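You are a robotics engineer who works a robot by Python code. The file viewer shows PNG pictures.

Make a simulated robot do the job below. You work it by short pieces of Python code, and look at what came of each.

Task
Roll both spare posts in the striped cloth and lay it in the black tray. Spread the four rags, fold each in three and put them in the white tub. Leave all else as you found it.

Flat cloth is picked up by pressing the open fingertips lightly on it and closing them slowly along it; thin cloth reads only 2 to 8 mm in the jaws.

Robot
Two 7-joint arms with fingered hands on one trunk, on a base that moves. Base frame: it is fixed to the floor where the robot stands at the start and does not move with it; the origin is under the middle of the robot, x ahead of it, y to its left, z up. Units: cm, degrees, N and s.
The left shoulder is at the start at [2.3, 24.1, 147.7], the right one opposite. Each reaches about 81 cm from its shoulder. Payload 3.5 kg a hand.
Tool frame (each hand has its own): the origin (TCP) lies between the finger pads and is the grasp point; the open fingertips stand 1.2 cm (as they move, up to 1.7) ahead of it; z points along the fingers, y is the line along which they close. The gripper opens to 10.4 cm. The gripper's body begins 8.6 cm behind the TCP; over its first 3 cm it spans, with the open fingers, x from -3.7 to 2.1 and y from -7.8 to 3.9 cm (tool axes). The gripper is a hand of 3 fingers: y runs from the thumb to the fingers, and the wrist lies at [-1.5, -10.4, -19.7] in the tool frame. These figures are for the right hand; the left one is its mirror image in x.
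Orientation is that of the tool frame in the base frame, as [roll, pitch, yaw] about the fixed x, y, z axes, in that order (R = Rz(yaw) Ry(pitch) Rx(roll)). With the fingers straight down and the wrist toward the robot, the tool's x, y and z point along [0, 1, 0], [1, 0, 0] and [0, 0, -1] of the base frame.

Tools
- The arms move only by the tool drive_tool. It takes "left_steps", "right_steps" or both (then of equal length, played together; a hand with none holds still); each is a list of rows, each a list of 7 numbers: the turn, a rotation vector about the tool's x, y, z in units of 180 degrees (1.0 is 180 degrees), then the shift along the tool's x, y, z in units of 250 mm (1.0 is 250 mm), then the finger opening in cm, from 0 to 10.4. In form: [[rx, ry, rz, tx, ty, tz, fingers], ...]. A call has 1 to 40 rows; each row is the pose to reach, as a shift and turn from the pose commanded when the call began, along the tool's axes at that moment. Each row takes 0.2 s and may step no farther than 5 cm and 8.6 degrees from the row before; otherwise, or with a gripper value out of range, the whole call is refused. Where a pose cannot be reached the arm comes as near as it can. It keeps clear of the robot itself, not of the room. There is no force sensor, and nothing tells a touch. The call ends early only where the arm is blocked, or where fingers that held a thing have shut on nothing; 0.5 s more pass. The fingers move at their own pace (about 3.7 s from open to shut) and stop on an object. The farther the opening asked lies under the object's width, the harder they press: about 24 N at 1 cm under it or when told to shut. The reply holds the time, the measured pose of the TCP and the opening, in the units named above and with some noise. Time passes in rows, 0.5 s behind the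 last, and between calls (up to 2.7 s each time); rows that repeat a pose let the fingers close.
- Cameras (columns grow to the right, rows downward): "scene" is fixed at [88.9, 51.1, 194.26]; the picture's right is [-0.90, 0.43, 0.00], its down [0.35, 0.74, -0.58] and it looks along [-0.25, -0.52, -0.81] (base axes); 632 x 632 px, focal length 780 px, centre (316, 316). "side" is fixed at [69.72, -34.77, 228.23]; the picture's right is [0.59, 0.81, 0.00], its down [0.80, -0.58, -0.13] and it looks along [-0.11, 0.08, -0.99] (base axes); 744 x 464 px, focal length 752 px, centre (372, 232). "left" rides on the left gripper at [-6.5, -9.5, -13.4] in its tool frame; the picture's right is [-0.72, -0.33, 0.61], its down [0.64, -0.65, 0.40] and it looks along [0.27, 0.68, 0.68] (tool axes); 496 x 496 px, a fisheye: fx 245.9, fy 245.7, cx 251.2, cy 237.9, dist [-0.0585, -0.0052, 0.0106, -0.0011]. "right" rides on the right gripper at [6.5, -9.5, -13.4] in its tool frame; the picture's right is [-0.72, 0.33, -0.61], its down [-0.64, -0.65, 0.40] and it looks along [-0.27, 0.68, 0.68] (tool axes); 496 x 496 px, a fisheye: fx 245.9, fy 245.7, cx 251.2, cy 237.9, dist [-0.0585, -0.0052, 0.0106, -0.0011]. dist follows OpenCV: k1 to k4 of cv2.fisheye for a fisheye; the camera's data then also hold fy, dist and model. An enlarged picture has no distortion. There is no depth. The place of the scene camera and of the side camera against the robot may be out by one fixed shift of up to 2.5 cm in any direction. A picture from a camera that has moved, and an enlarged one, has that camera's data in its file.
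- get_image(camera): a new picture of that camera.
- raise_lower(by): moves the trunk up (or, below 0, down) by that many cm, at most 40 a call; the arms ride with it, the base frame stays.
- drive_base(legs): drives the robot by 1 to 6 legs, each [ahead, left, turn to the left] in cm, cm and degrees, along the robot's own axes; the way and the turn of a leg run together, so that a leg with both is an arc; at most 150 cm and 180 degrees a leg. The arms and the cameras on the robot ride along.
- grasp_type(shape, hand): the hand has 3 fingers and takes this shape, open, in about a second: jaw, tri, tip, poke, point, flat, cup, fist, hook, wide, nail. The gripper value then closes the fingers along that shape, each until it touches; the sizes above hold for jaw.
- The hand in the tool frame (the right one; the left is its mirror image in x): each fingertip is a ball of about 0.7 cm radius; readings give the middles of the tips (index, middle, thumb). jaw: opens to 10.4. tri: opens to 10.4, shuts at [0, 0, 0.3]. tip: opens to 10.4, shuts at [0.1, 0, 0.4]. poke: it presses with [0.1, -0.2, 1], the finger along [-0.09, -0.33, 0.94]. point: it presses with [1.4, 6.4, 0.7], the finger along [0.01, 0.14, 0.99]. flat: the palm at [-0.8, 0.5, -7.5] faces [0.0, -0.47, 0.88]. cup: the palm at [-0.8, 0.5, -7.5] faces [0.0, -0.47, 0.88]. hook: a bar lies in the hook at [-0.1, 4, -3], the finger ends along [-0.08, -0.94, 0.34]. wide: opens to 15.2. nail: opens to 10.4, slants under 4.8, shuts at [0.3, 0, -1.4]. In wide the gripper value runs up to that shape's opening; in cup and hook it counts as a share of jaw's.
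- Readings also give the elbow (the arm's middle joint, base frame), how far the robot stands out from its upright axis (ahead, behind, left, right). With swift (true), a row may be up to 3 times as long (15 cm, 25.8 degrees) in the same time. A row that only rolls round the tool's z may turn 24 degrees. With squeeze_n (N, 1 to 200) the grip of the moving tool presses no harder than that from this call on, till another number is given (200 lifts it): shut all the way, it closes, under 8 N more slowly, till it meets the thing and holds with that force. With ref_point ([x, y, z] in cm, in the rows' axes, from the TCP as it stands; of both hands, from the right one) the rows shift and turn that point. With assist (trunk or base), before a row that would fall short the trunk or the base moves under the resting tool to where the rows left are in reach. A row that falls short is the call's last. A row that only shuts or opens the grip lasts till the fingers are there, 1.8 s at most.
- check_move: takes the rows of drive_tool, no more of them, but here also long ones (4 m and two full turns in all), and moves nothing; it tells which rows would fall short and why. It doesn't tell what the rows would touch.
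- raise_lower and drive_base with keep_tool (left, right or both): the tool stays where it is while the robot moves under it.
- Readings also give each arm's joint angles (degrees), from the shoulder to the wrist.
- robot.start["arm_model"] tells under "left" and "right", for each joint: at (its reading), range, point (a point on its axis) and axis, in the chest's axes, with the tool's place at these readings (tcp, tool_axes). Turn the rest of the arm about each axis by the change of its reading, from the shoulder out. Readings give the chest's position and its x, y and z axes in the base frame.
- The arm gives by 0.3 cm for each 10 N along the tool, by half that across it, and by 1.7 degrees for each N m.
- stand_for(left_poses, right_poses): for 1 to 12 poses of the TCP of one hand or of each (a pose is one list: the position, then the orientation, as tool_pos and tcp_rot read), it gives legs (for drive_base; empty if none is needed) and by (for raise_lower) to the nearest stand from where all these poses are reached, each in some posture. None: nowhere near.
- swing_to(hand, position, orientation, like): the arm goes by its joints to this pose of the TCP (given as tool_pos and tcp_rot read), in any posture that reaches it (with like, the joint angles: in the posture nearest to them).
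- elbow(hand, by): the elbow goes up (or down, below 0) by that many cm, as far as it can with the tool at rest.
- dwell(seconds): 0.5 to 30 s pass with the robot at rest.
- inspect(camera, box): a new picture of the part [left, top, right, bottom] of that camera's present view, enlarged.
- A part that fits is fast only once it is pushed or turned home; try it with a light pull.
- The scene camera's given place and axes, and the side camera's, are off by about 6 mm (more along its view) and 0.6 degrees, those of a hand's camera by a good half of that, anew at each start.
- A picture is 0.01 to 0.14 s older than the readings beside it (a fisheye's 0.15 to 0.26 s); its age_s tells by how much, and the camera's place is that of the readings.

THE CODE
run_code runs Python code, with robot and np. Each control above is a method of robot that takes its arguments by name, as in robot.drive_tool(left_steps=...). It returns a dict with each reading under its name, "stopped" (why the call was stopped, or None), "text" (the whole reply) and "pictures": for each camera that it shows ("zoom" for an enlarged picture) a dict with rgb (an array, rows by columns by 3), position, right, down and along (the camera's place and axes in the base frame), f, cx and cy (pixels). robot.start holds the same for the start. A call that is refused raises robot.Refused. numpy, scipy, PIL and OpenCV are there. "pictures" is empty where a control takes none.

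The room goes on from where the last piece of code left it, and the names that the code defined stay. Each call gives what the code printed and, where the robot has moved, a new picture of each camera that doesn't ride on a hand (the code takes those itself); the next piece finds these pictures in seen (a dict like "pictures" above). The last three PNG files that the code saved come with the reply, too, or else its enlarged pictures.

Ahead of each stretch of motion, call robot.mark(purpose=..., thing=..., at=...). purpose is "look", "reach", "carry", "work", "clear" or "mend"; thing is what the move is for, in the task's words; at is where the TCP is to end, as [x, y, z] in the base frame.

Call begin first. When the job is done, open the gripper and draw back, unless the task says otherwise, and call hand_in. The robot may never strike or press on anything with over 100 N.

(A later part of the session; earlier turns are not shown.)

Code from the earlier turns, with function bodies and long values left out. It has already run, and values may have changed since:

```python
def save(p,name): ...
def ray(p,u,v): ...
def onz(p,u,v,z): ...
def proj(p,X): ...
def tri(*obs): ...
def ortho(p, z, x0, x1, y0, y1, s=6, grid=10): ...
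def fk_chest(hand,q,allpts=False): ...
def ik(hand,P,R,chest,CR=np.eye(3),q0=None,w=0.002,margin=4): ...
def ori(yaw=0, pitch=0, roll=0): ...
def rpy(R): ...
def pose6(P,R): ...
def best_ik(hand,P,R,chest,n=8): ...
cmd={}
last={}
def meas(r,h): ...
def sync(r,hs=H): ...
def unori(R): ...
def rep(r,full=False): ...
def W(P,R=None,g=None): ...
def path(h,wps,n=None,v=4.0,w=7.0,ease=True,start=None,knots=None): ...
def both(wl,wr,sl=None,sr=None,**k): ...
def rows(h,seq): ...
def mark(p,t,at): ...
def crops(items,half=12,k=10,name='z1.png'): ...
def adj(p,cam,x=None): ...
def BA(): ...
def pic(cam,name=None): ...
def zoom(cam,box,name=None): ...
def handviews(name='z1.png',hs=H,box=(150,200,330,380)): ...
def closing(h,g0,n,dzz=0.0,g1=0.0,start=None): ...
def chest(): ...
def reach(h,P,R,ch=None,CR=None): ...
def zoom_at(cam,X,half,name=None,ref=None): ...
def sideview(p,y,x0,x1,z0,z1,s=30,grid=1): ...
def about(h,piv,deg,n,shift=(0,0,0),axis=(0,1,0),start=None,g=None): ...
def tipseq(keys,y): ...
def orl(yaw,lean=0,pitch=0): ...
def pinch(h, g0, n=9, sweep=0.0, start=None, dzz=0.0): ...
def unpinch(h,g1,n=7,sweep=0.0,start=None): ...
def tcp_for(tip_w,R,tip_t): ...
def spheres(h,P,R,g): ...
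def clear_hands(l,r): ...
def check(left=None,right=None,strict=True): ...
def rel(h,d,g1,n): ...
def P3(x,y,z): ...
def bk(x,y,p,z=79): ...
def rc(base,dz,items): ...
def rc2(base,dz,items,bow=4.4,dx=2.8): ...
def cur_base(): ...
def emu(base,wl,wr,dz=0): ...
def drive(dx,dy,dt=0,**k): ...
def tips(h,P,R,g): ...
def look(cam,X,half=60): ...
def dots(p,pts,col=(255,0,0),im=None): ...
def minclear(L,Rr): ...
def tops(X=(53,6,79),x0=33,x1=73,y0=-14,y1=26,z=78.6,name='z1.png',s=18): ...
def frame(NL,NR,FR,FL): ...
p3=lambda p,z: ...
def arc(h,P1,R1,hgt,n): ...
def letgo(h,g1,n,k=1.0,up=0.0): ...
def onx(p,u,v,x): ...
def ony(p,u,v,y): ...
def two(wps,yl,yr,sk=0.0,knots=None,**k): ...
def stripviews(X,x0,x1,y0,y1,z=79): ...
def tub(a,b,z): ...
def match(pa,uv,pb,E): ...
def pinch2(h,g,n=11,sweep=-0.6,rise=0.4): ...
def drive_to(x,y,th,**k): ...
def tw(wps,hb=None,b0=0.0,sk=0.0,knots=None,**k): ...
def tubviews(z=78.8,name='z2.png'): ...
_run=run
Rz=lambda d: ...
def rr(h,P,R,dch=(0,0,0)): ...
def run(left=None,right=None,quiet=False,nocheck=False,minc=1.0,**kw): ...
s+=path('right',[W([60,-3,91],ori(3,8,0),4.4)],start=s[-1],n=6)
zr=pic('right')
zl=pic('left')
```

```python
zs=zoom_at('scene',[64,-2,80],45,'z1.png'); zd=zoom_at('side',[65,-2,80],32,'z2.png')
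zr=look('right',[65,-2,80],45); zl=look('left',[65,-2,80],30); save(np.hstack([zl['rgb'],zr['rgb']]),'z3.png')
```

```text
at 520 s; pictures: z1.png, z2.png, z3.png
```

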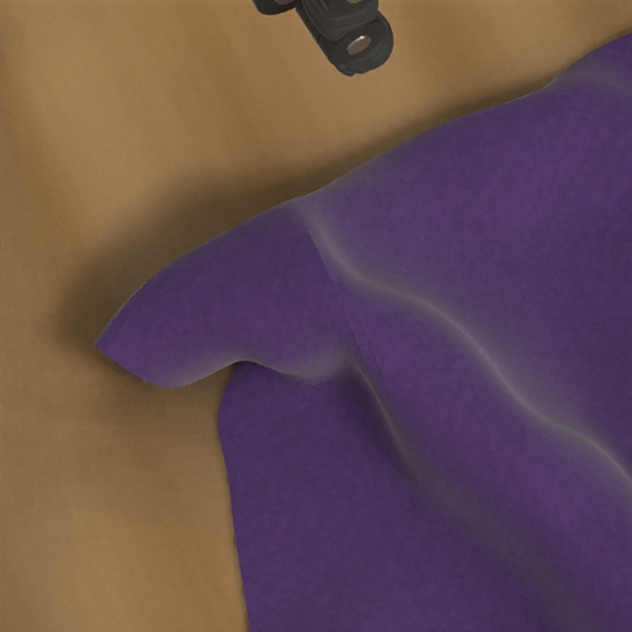

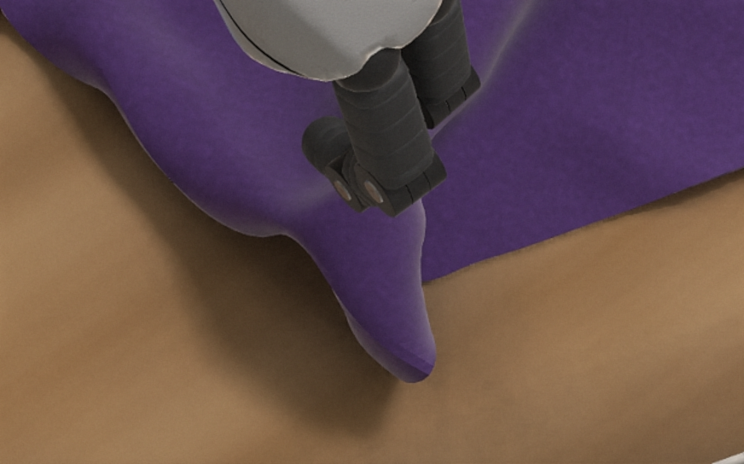

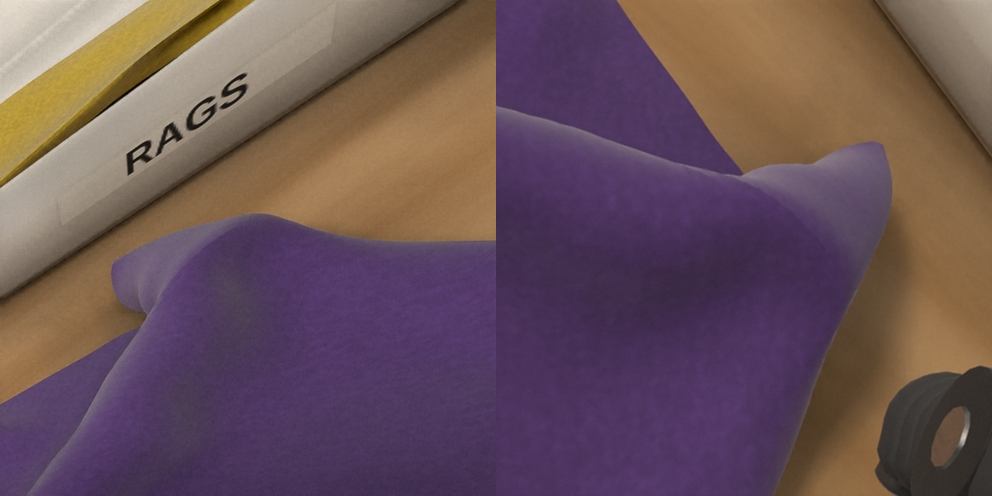

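```python
print('tip',tri((zs,97,346),(zd,432,372)),tri((zs,97,346),(zr,386,143)),tri((zd,432,372),(zr,386,143),(zl,112,265)))
print('pinch top',tri((zs,300,200),(zd,292,236)), tri((zs,345,275),(zl,255,215)), tri((zs,310,230),(zl,250,215)))
print('pleat',tri((zs,245,362),(zd,424,280)))
print('mid',match(zs,(170,386),zd,[(432,372),(436,345),(426,310),(422,280),(425,230),(420,200)]))
for uv in [(150,280),(200,243),(400,145),(480,110),(550,82)]:
    print(uv,match(zs,uv,zd,[(415,382),(345,310),(292,236),(250,236),(200,205),(150,150),(105,92),(50,58)]))
```

```text
tip (array([69.02, -3.17, 80.64]), [0.01, 0.01]) (array([68.95, -3.29, 80.27]), [0.05, 0.05]) (array([68.96, -3.17, 80.25]), [0.1, 0.08, 0.04])
pinch top (array([63.65, -4.15, 81.68]), [0.2, 0.2]) (array([63.24, -2.04, 82.9 ]), [0.71, 0.71]) (array([63.68, -3.05, 82.59]), [0.19, 0.19])
pleat (array([66.46, -1.62, 80.28]), [0.42, 0.42])
mid (array([67.7 , -2.08, 79.48]), [0.0, 0.0])
(150, 280) (array([67.3 , -4.  , 81.03]), [0.01, 0.01])
(200, 243) (array([65.97, -4.2 , 81.42]), [0.02, 0.02])
(400, 145) (array([60.24, -5.44, 79.68]), [0.01, 0.01])
(480, 110) (array([58.07, -5.52, 79.61]), [0.01, 0.01])
(550, 82) (array([55.96, -5.96, 78.7 ]), [0.0, 0.0])
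at 520 s; pictures: none, as the robot has not moved
```

```python
wl=[W((64,17,85),ori(-35,4),0.6),W((66,15,79.15),ori(-50,0),0)]
wr=[W((64,-8,85.5),ori(12,4),0.6),W((65.6,-7.6,81.7),ori(15,0),0)]
Lw,Rw=both(wl,wr,knots=[2,1],n=12)
s=path('right',[W((65.6,-3.5,81.7),ori(15,0),0),W((65.6,-0.8,81.3),ori(15,0),0)],start=Rw[-1],n=7)
print(minclear(Lw+[Lw[-1]]*7,Rw+s))
mark('mend','purple rag, curled corner',s[-1][0])
run(Lw+[Lw[-1]]*7,Rw+s)
zs=zoom_at('scene',[64,-1,80],50,'z1.png'); zd=zoom_at('side',[65,-1,80],34,'z2.png')
zr=look('right',[64,-1,80],60); zl=look('left',[65,-2,80],45); save(np.hstack([zl['rgb'],zr['rgb']]),'z3.png')
```

```text
(np.float64(9.4), array([68., 12., 84.]), array([69.,  1., 84.]))
check: every row is in reach
t 524.1 stopped None
  left [66.03 15.04 79.19] ypr [-49.9  -0.3   0.1] gap 0.0 | err [0.03 0.04 0.04] 0.3 q [ 62  14 -84  47  83 -32 -24] elb [38.6, 36.7, 110.7]
  right [65.64 -0.81 81.3 ] ypr [15.  -0.1  0.1] gap 0.0 | err [ 0.04 -0.01  0.  ] 0.1 q [ 55  20 -74  69  29 -49  45] elb [36.2, -23.4, 108.4]
at 528 s; pictures: scene, side, z1.png, z2.png, z3.png
```

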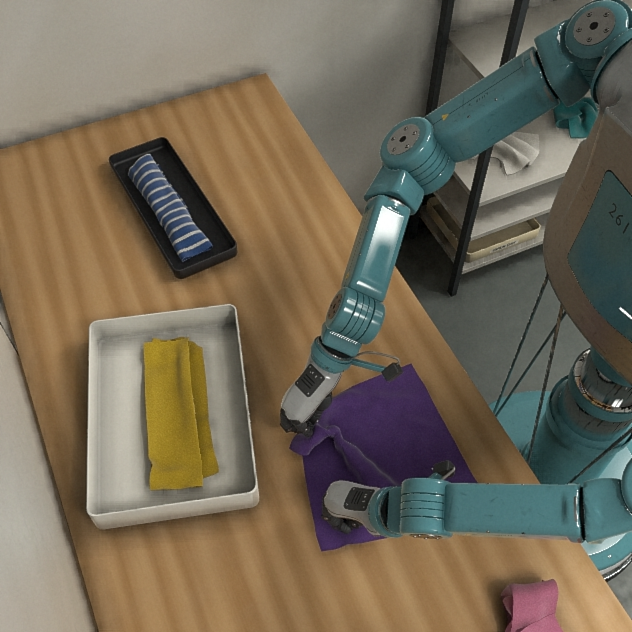

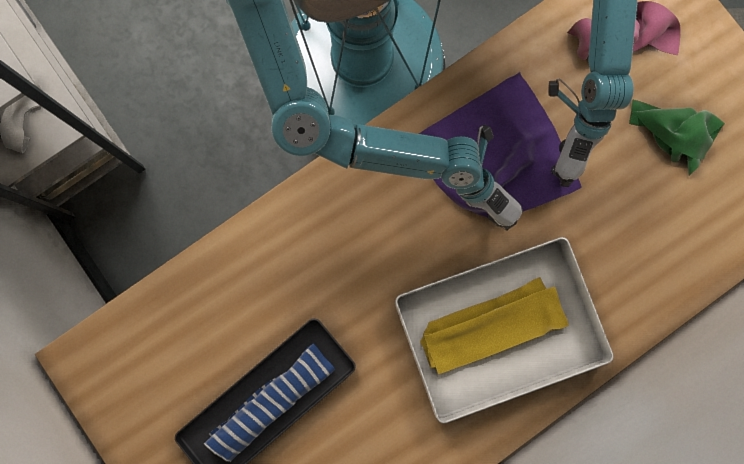

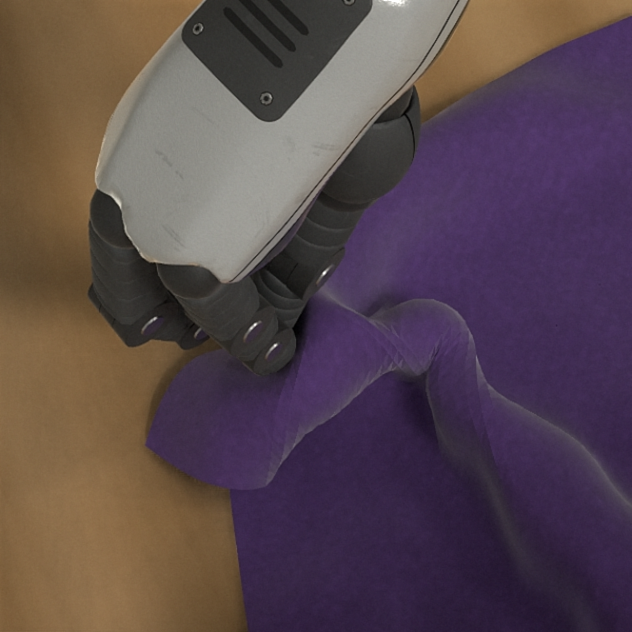

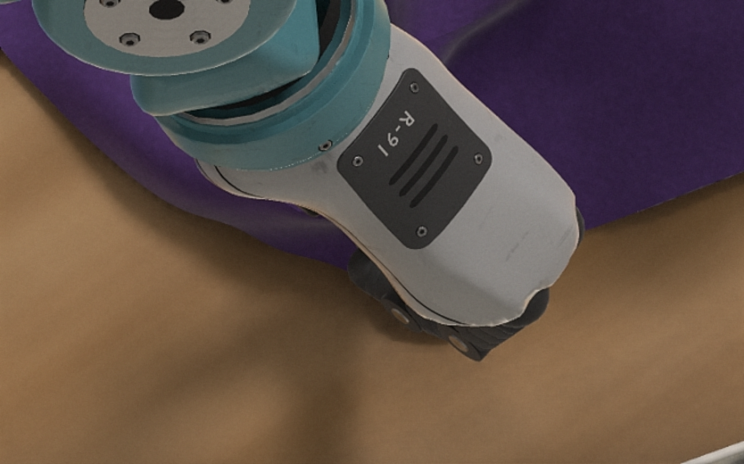

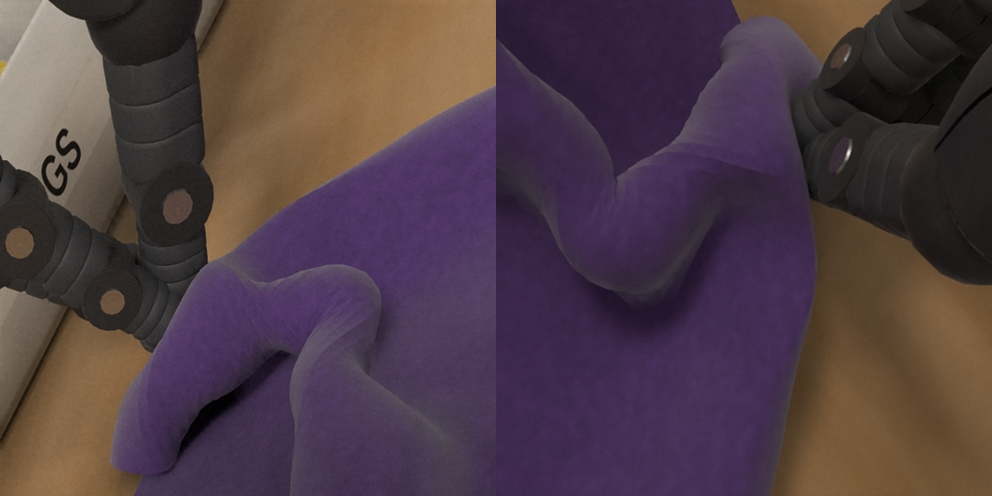

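```python
PLn=np.array([48.4,19.3,79.0]); PRn=np.array([46.9,-4.0,79.0]); Rn=ori(-3.5,6)
wl=[W((64,16.5,84),ori(-40,2),1.5),W(PLn+[2.5,0,5],ori(-10,6),3.6),W(PLn,Rn,3.6)]
wr=[W((64.5,-4,85),ori(12,2),1.5),W(PRn+[2.5,0,5],ori(0,6),3.6),W(PRn,Rn,3.6)]
Lw,Rw=both(wl,wr,knots=[1,2.4,1.3],n=14)
Lw+=pinch('left',3.6,10,0,start=Lw[-1]); Rw+=pinch('right',3.6,10,0,start=Rw[-1])
mark('mend','purple rag, near corners',PRn)
run(Lw,Rw,squeeze_n=20)
handviews('z1.png')
```

```text
check: every row is in reach
t 535.6 stopped None
  left [48.38 19.3  79.04] ypr [-3.7  6.2 -0.1] gap 0.67 | err [-0.02  0.    0.04] 0.3 q [ 35  35 -80 109  -7 -70  82] elb [26.8, 47.2, 104.1]
  right [46.9  -3.93 79.2 ] ypr [-3.2  6.2  0.2] gap 0.62 | err [-0.    0.07  0.2 ] 0.4 q [ 30  34 -77 111 -11 -76  84] elb [25.0, -30.7, 102.9]
at 536 s; pictures: scene, side, z1.png
```

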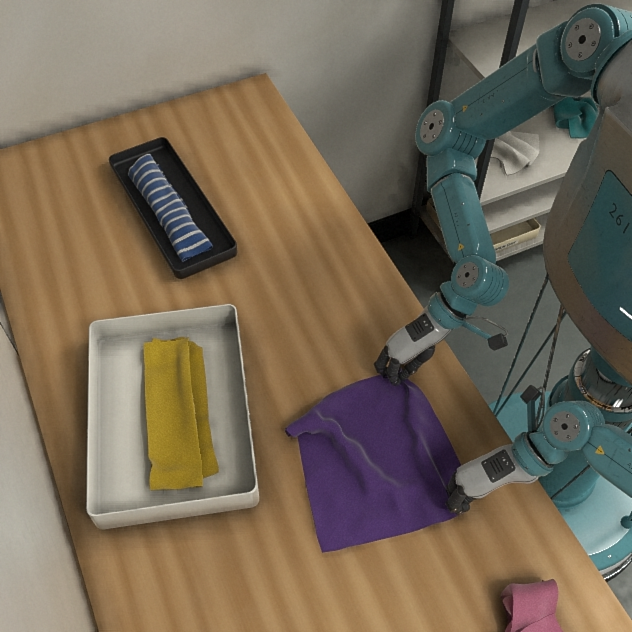

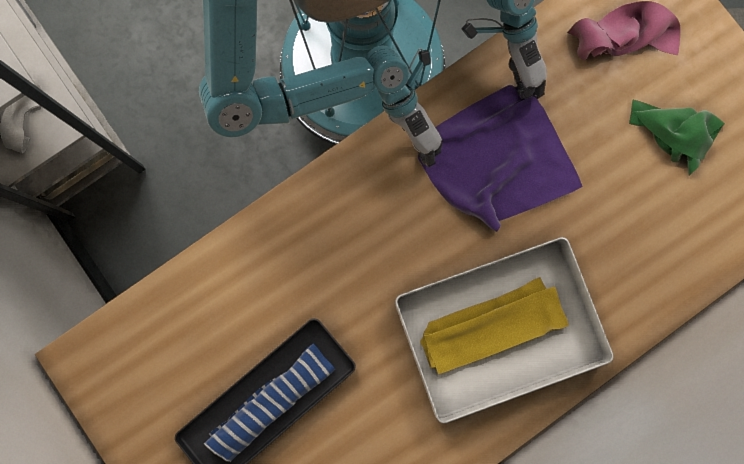

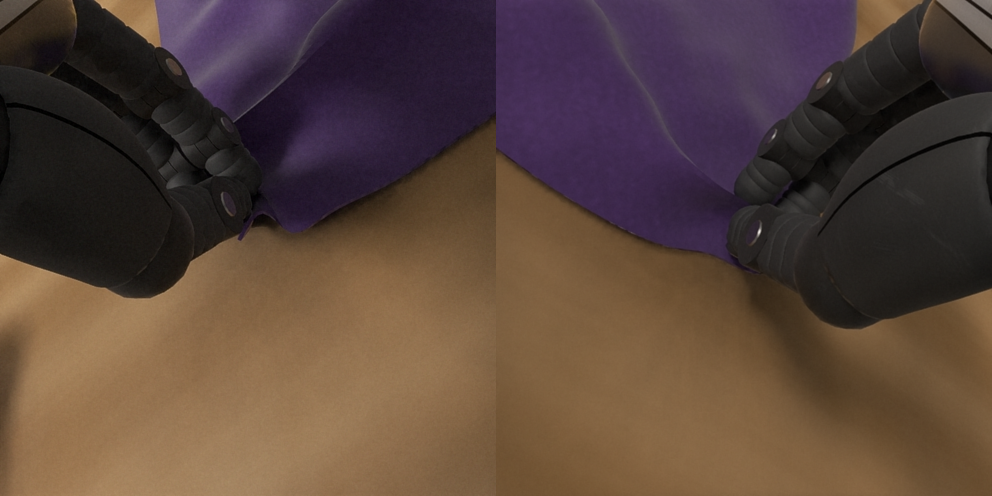

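```python
YL,YR=20.4,-2.9
Lw,Rw=both([W((54,19.8,89),ori(-2,8)),W((62,20.2,100),ori(0,10)),W((65.5,YL,106.5),ori(0,12))],[W((53,-3.5,89),ori(-2,8)),W((61.6,-3.1,100),ori(0,10)),W((65.5,YR,106.5),ori(0,12))],n=14)
mark('mend','purple rag, spread again',Rw[-1][0])
run(Lw,Rw)
zs=zoom_at('scene',[66,6,93],110,'z1.png'); zd=zoom_at('side',[66,6,93],80,'z2.png')
zl=pic('left'); zr=pic('right'); save(np.hstack([zl['rgb'],zr['rgb']]),'z3.png')
```

```text
check: every row is in reach
t 536.8 stopped stopped in row 3 (left hand): the held thing left the tool; the commanded pose is now the measured one
  left [50.36 19.56 82.67] ypr [-3.3  6.9  0.2] gap 0.0 | err [-15.14  -0.84 -23.83] 6.1 q [ 40  36 -79 113  -2 -74  79] elb [28.4, 47.7, 105.5]
  right [49.01 -3.82 82.68] ypr [-2.8  6.5 -0.1] gap 0.38 | err [-16.49  -0.92 -23.82] 6.2 q [ 34  35 -74 115  -6 -80  80] elb [26.6, -30.8, 103.8]
time: 536.8
left_tool_pos: [50.36, 19.56, 82.67]
left_tcp_rot: [173.1, -0.2, 86.7]
left_finger_gap: 0.0
left_shape: jaw
left_fingertips: [[-0.72, 0.28, 0.38], [1.18, 0.08, 0.52], [0.11, -0.31, 0.32]]
left_joint angles: [39.6, 36.2, -79.1, 112.7, -2.3, -73.5, 79.3]
left_elbow: [28.4, 47.7, 105.5]
right_tool_pos: [49.01, -3.82, 82.68]
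right_tcp_rot: [173.5, 0.1, 87.2]
right_finger_gap: 0.38
right_shape: jaw
right_fingertips: [[0.5, 0.91, 0.31], [-1.14, 0.66, 0.27], [0.12, -0.59, 0.18]]
right_joint angles: [33.6, 34.6, -74.1, 114.6, -5.8, -79.7, 80.1]
right_elbow: [26.6, -30.8, 103.8]
left joints allow a turn about the tool's z of: [70.0, -80.0]
right joints allow a turn about the tool's z of: [70.0, -80.0]
trunk travel left (down, up): [-36.1, 39.3]
robot x, y, heading: [8.37, 8.39, 0.3]
stands out: [46.0, 24.0, 46.0, 46.0]
chest position: [11.14, 8.11, 126.73]
chest axes: [[0.9965, 0.0006, -0.0838], [-0.0006, 1.0, 0.0], [0.0838, 0.0, 0.9965]]
stopped in row 3 (left hand): the held thing left the tool; the commanded pose is now the measured one
Traceback (most recent call last):
  File "code208", line 5, in <module>
    run(Lw,Rw)
    ~~~^^^^^^^
  File "code203", line 9, in run
    return _run(left,right,quiet,**kw)
  File "code11", line 61, in run
    rep(r,True); sync(r,list(S)); raise RuntimeError('stopped: %s'%r['stopped'])
                                  ^^^^^^^^^^^^^^^^^^^^^^^^^^^^^^^^^^^^^^^^^^^^^^
RuntimeError: stopped: stopped in row 3 (left hand): the held thing left the tool; the commanded pose is now the measured one
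at 537 s; pictures: scene, side
```

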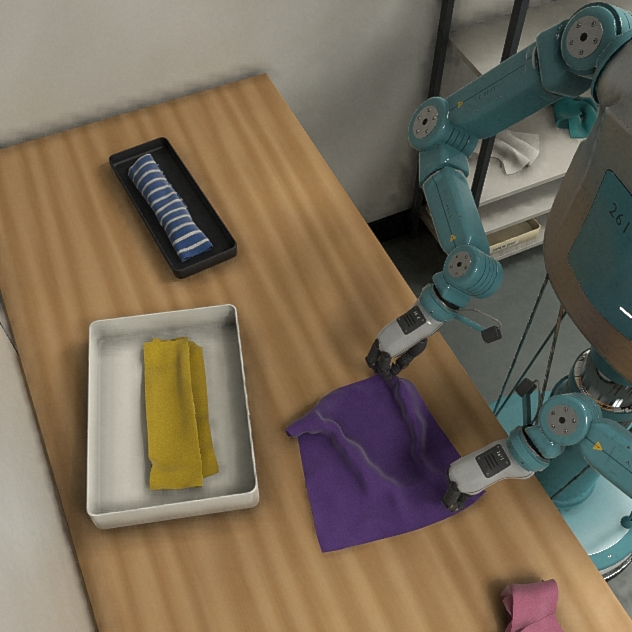

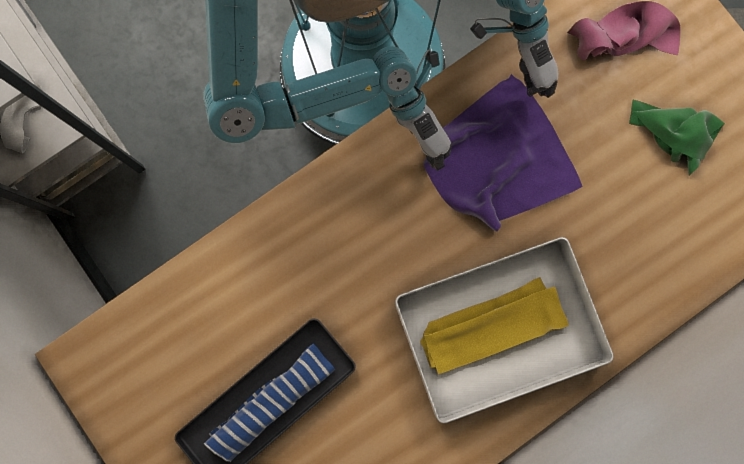

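```python
a,b=tops(X=(53,11,79),y0=-9,y1=31)
zl=look('left',[47,18,79],70); save(zl,'z2.png')
print(cmd)
```

```text
{'left': [array([50.36, 19.56, 82.67]), array([[ 0.06,  0.99,  0.12],
       [ 1.  , -0.06, -0.  ],
       [ 0.  ,  0.12, -0.99]]), 0.0], 'right': [array([49.01, -3.82, 82.68]), array([[ 0.05,  0.99,  0.11],
       [ 1.  , -0.05, -0.01],
       [-0.  ,  0.11, -0.99]]), 0.0]}
at 541 s; pictures: z1.png, z2.png
```

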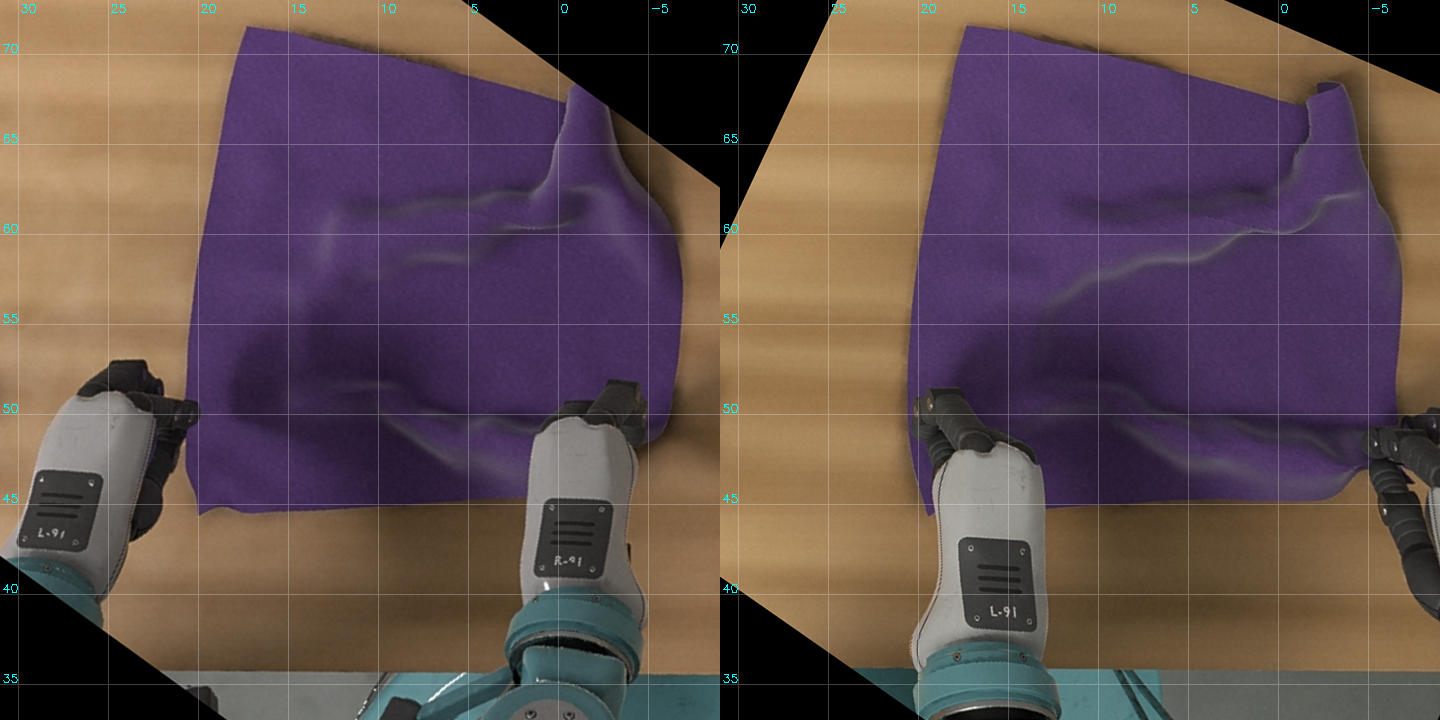

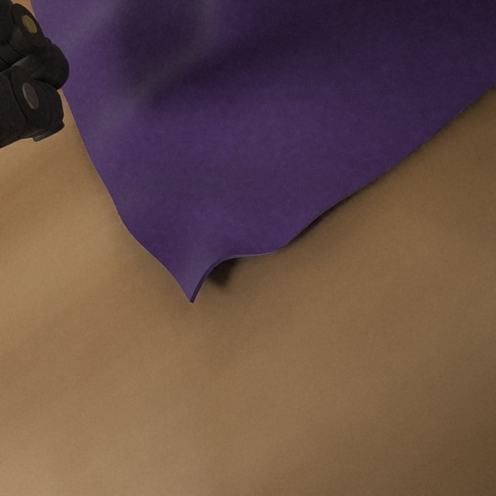

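```python
PLn=np.array([48.5,17.9,78.88]); Rn=ori(0,4)
s=path('left',[W(PLn+[0.6,0.4,2.6],Rn,3.4),W(PLn,Rn,4.2)],n=8,knots=[5,3])
s+=pinch('left',4.2,11,0,start=s[-1])
s+=path('left',[W(PLn+[1.6,0.3,3.8],ori(0,6),0)],start=s[-1],n=5)
mark('mend','purple rag, near corners',PLn)
run(left=s,squeeze_n=20)
print(last['left_fingertips'])
handviews('z1.png')
```

```text
check: every row is in reach
t 547.8 stopped stopped in row 23 (left hand): the held thing left the tool; the commanded pose is now the measured one
  left [49.54 18.15 81.48] ypr [ 0.1  5.1 -0.2] gap 0.0 | err [-0.56 -0.05 -1.2 ] 0.9 q [ 38  32 -79 110  -3 -77  82] elb [28.39, 45.9, 104.4]
  right [49.   -3.83 82.71] ypr [-2.8  6.5 -0.1] gap 0.31 | err [-0.01 -0.01  0.03] 0.0 q [ 34  35 -74 114  -6 -80  80] elb [26.5, -30.8, 103.9]
time: 547.8
left_tool_pos: [49.54, 18.15, 81.48]
left_tcp_rot: [174.9, 0.2, 90.1]
left_finger_gap: 0.0
left_shape: jaw
left_fingertips: [[-0.55, 0.49, 0.4], [1.16, 0.33, 0.37], [-0.03, -0.3, 0.29]]
left_joint angles: [38.3, 32.3, -79.1, 110.1, -2.7, -76.9, 81.6]
left_elbow: [28.39, 45.9, 104.4]
right_tool_pos: [49.0, -3.83, 82.71]
right_tcp_rot: [173.5, 0.1, 87.2]
right_finger_gap: 0.31
right_shape: jaw
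right_fingertips: [[0.55, 0.75, 0.43], [-1.14, 0.66, 0.27], [0.12, -0.59, 0.18]]
right_joint angles: [33.6, 34.6, -74.1, 114.5, -5.9, -79.6, 80.2]
right_elbow: [26.5, -30.8, 103.9]
left joints allow a turn about the tool's z of: [80.0, -80.0]
trunk travel left (down, up): [-36.2, 39.2]
robot x, y, heading: [8.37, 8.39, 0.3]
stands out: [46.0, 24.0, 44.0, 46.0]
chest position: [11.1, 8.11, 126.76]
chest axes: [[0.9965, 0.0007, -0.0834], [-0.0007, 1.0, 0.0], [0.0834, 0.0001, 0.9965]]
stopped in row 23 (left hand): the held thing left the tool; the commanded pose is now the measured one
Traceback (most recent call last):
  File "code210", line 7, in <module>
    run(left=s,squeeze_n=20)
    ~~~^^^^^^^^^^^^^^^^^^^^^
  File "code203", line 9, in run
    return _run(left,right,quiet,**kw)
  File "code11", line 61, in run
    rep(r,True); sync(r,list(S)); raise RuntimeError('stopped: %s'%r['stopped'])
                                  ^^^^^^^^^^^^^^^^^^^^^^^^^^^^^^^^^^^^^^^^^^^^^^
RuntimeError: stopped: stopped in row 23 (left hand): the held thing left the tool; the commanded pose is now the measured one
at 548 s; pictures: scene, side
```

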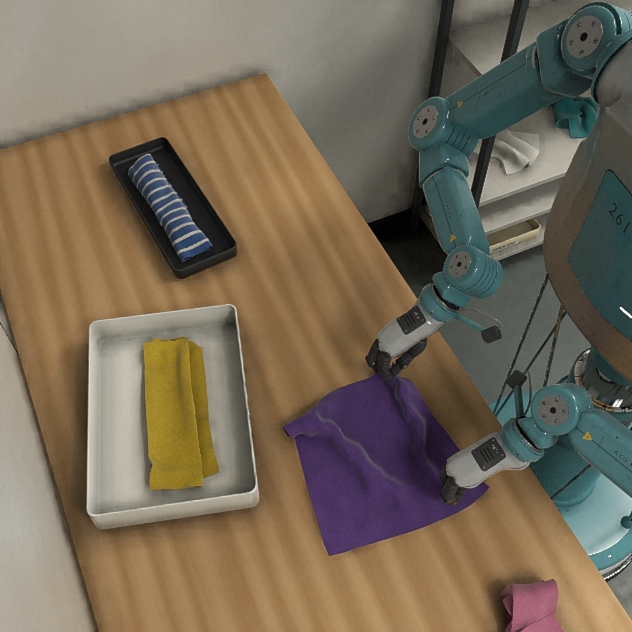

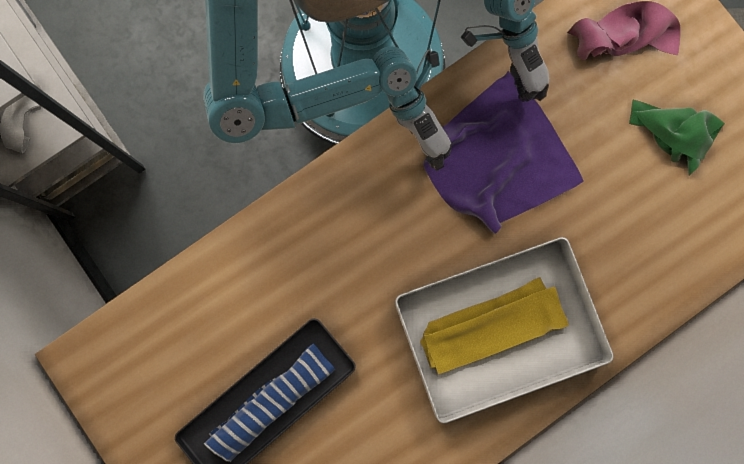

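```python
a,b=tops(X=(53,11,79),y0=-9,y1=31)
zl=look('left',[48,18,79],55); zr=look('right',[48,18,79],30); save(np.hstack([zl['rgb'],zr['rgb']]),'z2.png')
```

```text
at 548 s; pictures: z1.png, z2.png
```

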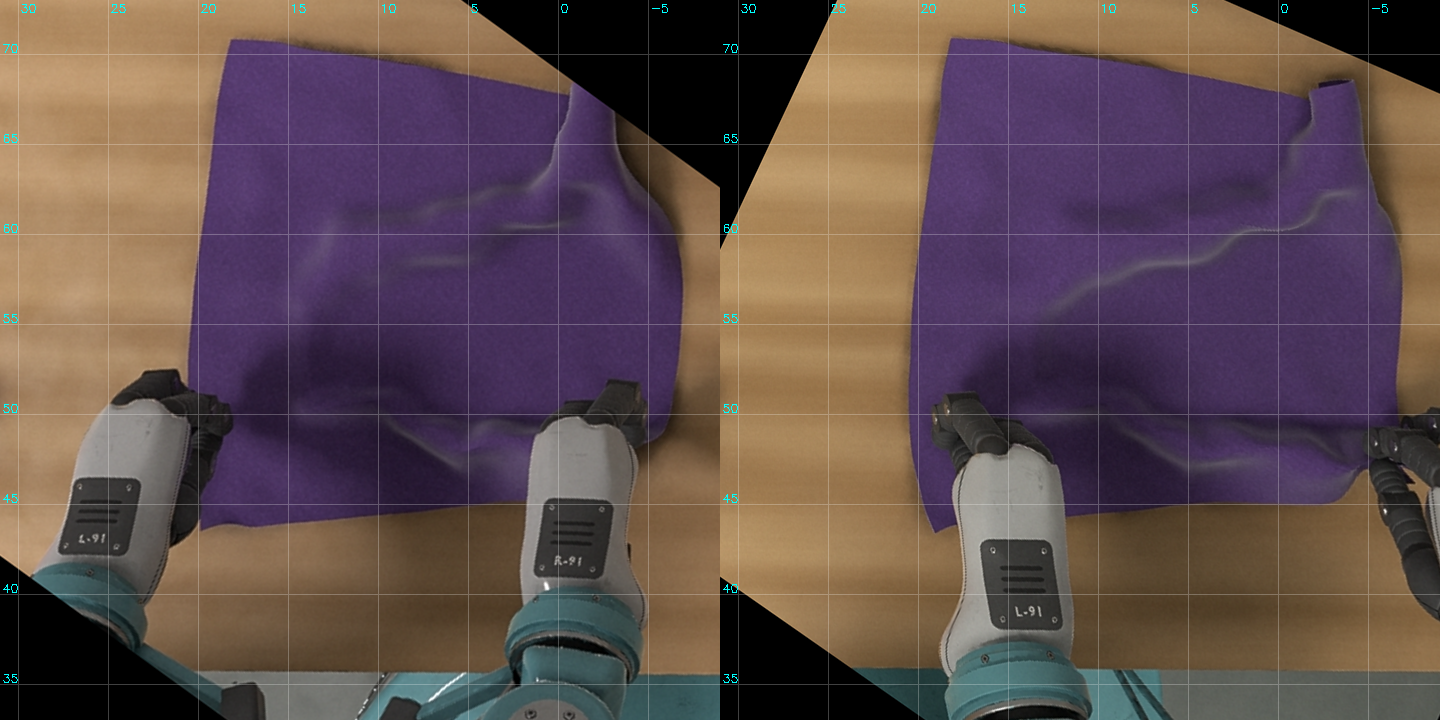

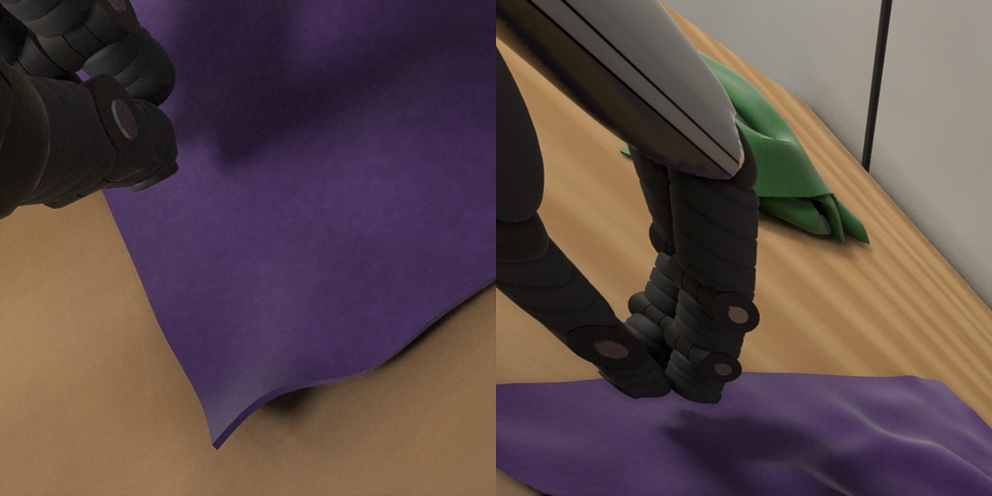

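```python
gl=(np.array([48.3,17.8,79.0]),ori(2,0),4.4)
s=path('left',[W(gl[0]+[0.3,0,2.0],gl[1],4.0),gl],n=9,knots=[7,2])
s+=pinch2('left',gl)
mark('mend','purple rag, near corners',gl[0])
run(left=s,squeeze_n=20)
print(last['left_fingertips'])
zl=look('left',[47,18,79],50); zr=look('right',[47,18,79],25); save(np.hstack([zl['rgb'],zr['rgb']]),'z2.png')
```

```text
check: every row is in reach
t 552.4 stopped None
  left [46.93 17.75 79.4 ] ypr [ 1.8 -0.1 -0.1] gap 0.53 | err [-0.05 -0.    0.  ] 0.2 q [ 36  31 -78 109   0 -79  82] elb [27.6, 45.2, 103.4]
  right [48.99 -3.83 82.7 ] ypr [-2.8  6.5 -0.1] gap 0.31 | err [-0.02 -0.01  0.02] 0.0 q [ 34  35 -74 114  -6 -80  80] elb [26.5, -30.8, 103.8]
[[-0.44, 0.72, 0.29], [1.15, 0.43, 0.09], [0.03, 0.07, -0.08]]
at 552 s; pictures: scene, side, z2.png
```

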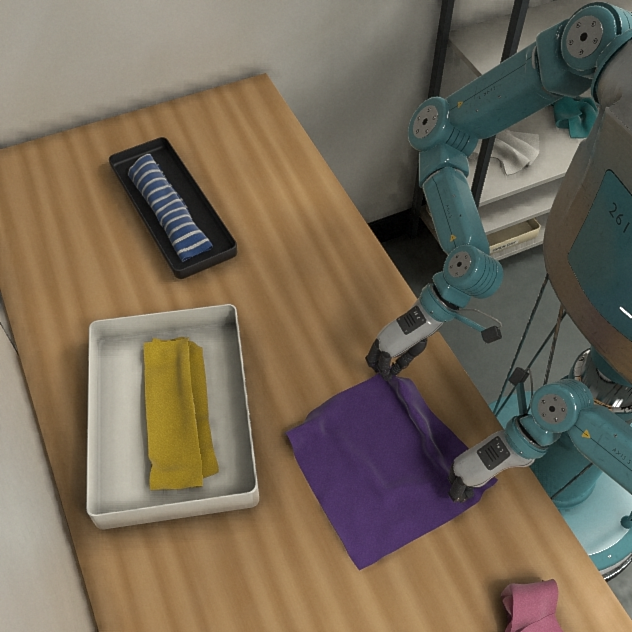

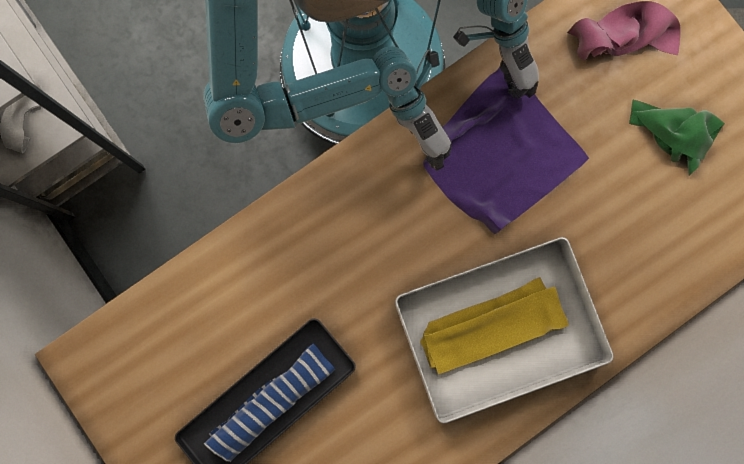

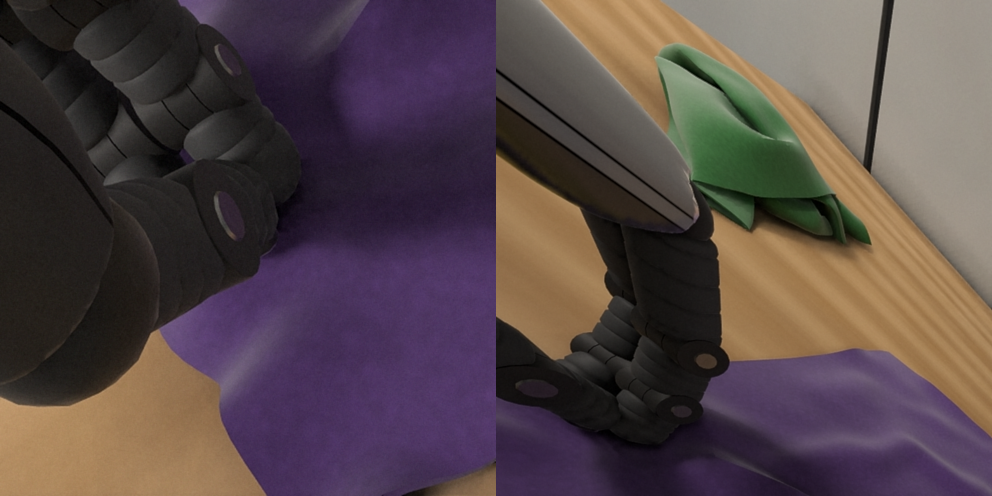

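```python
a,b=tops(X=(53,11,79),y0=-9,y1=31)
zs=zoom_at('scene',[64,-1,80],45,'z2.png'); zd=zoom_at('side',[65,-1,80],32,'z3.png')
```

```text
at 552 s; pictures: z1.png, z2.png, z3.png
```

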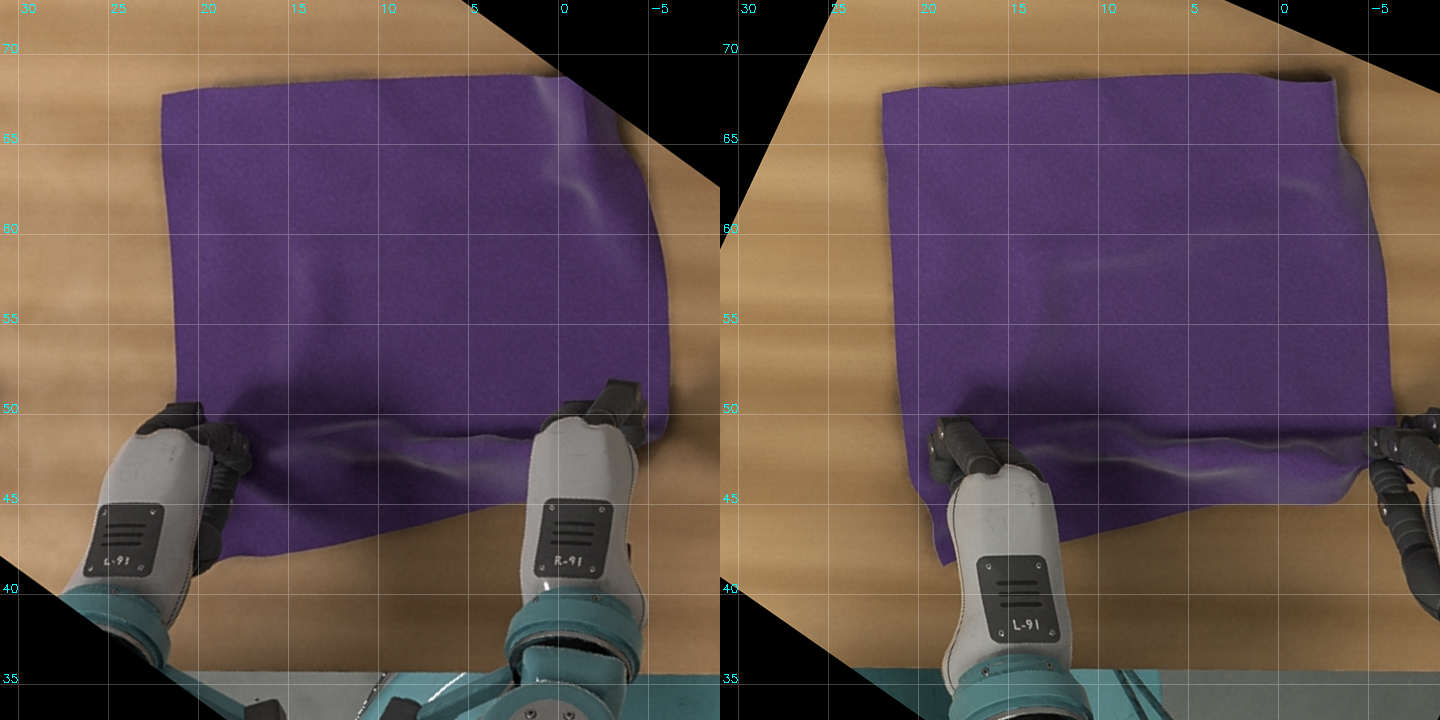

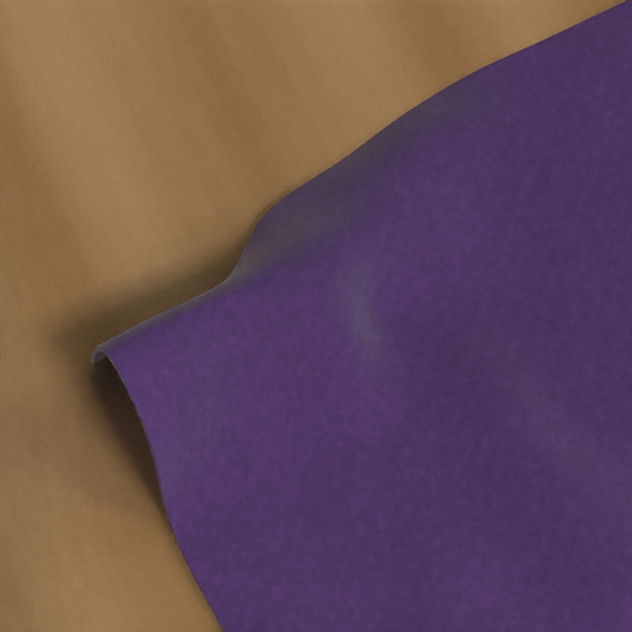

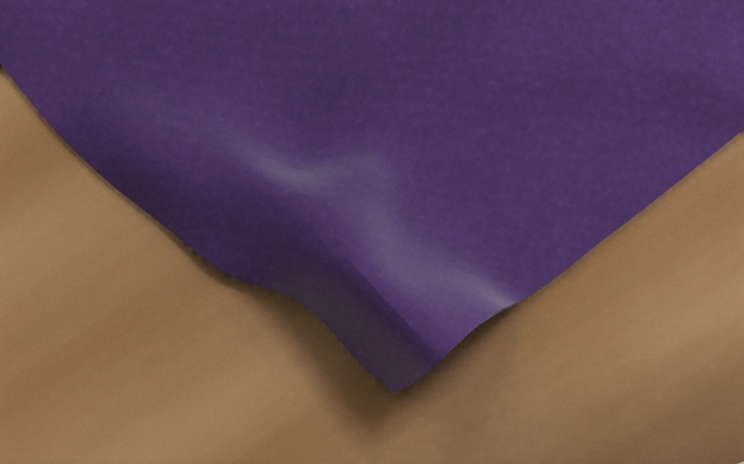

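```python
r1=path('right',[W((45.2,-4.3,81.0),ori(0,2),0),W((44.6,-4.4,80.2),ori(0,0),0),W((45.2,-4.4,79.25),ori(0,0),0)],n=7,knots=[3,1.2,1.3])
r1+=[(P+[0,0,-0.1],R,g) for P,R,g in unpinch('right',4.0,8,0.3,start=r1[-1])]
l1=[tuple(cmd['left'])]*7+[(cmd['left'][0]+[0,0,0.25*i],cmd['left'][1],0.5*i) for i in range(1,9)]
Lw,Rw=both([W((49,19.5,85),ori(0,0),4.4),W((56,24,89),ori(0,0),4.4)],[W((46,-4.5,84),ori(0,0),3.5),W((60,-7,89),ori(0,0),1.0)],sl=l1[-1],sr=r1[-1],n=9)
mark('work','spread the purple rag',r1[-1][0])
run(l1+Lw,r1+Rw)
a,b=tops(X=(53,8,79),y0=-12,y1=28)
```

```text
check: every row is in reach
t 558.4 stopped None
  left [55.97 24.02 89.05] ypr [-0.1 -0.  -0.1] gap 4.17 | err [-0.03  0.02  0.05] 0.1 q [ 50  40 -69 111  21 -76  68] elb [31.21, 49.6, 109.7]
  right [59.93 -7.01 89.01] ypr [0.1 0.1 0.1] gap 1.08 | err [-0.07 -0.01  0.01] 0.2 q [ 50  34 -65 102  22 -74  61] elb [32.5, -30.9, 108.8]
at 558 s; pictures: scene, side, z1.png
```

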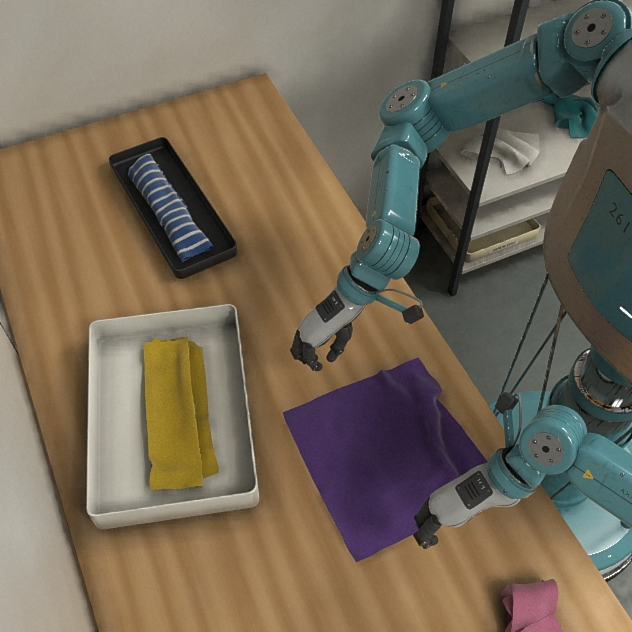

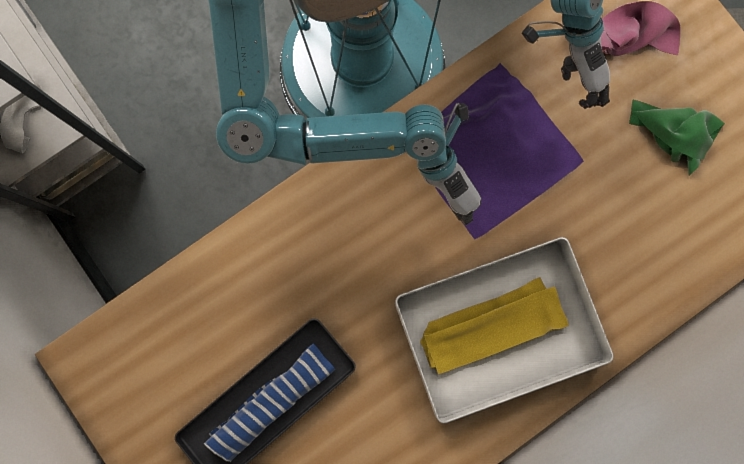

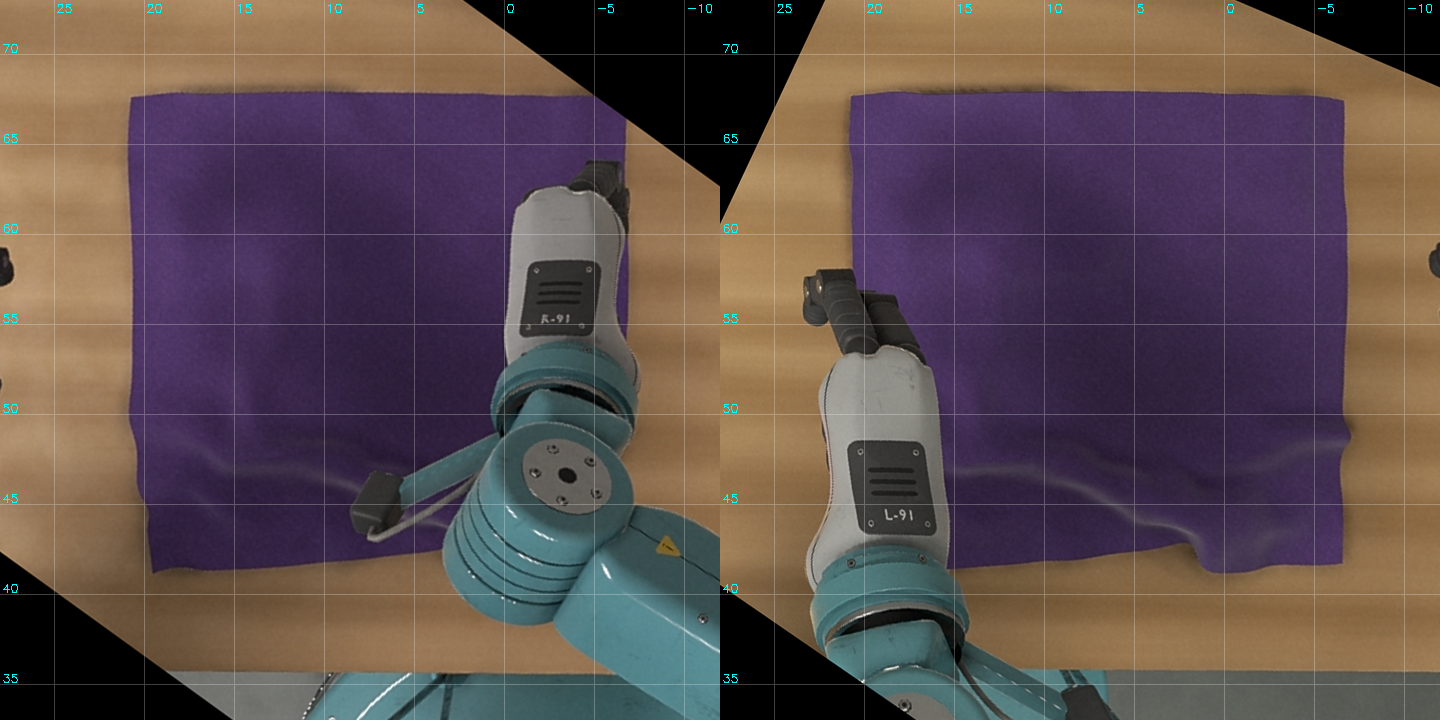

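```python
gl=(np.array([58.6,18.6,79.0]),ori(0),4.4); gr=(np.array([58.5,-4.7,79.0]),ori(0),4.4)
mark('reach','purple rag',gl[0])
L,Rr=both([W(gl[0]+[0,0,2.5],gl[1],4.4),gl],[W(gr[0]+[0,0,2.5],gr[1],4.4),gr],knots=[6,2.2],n=10)
L+=pinch2('left',gl); Rr+=pinch2('right',gr)
run(L,Rr,squeeze_n=20)
print(last['left_fingertips'],last['right_fingertips'])
handviews('z1.png',box=(170,210,320,360)); a,b=tops(X=(53,8,79),y0=-12,y1=28,name='z2.png')
```

```text
check: every row is in reach
t 563.0 stopped None
  left [57.24 18.58 79.42] ypr [-0.1 -0.  -0.1] gap 0.85 | err [-0.04 -0.02  0.02] 0.1 q [ 44  26 -74  90  11 -66  71] elb [31.8, 42.9, 105.3]
  right [57.04 -4.71 79.4 ] ypr [ 0.1 -0.   0.1] gap 0.77 | err [-0.14 -0.01  0.  ] 0.1 q [ 41  29 -70  92  10 -65  68] elb [30.3, -28.3, 104.9]
[[-0.65, 1.04, 0.25], [1.08, 0.82, 0.18], [-0.25, -0.34, 0.02]] [[0.71, 0.89, 0.4], [-1.1, 0.94, 0.28], [0.21, -0.41, 0.13]]
at 563 s; pictures: scene, side, z1.png, z2.png
```

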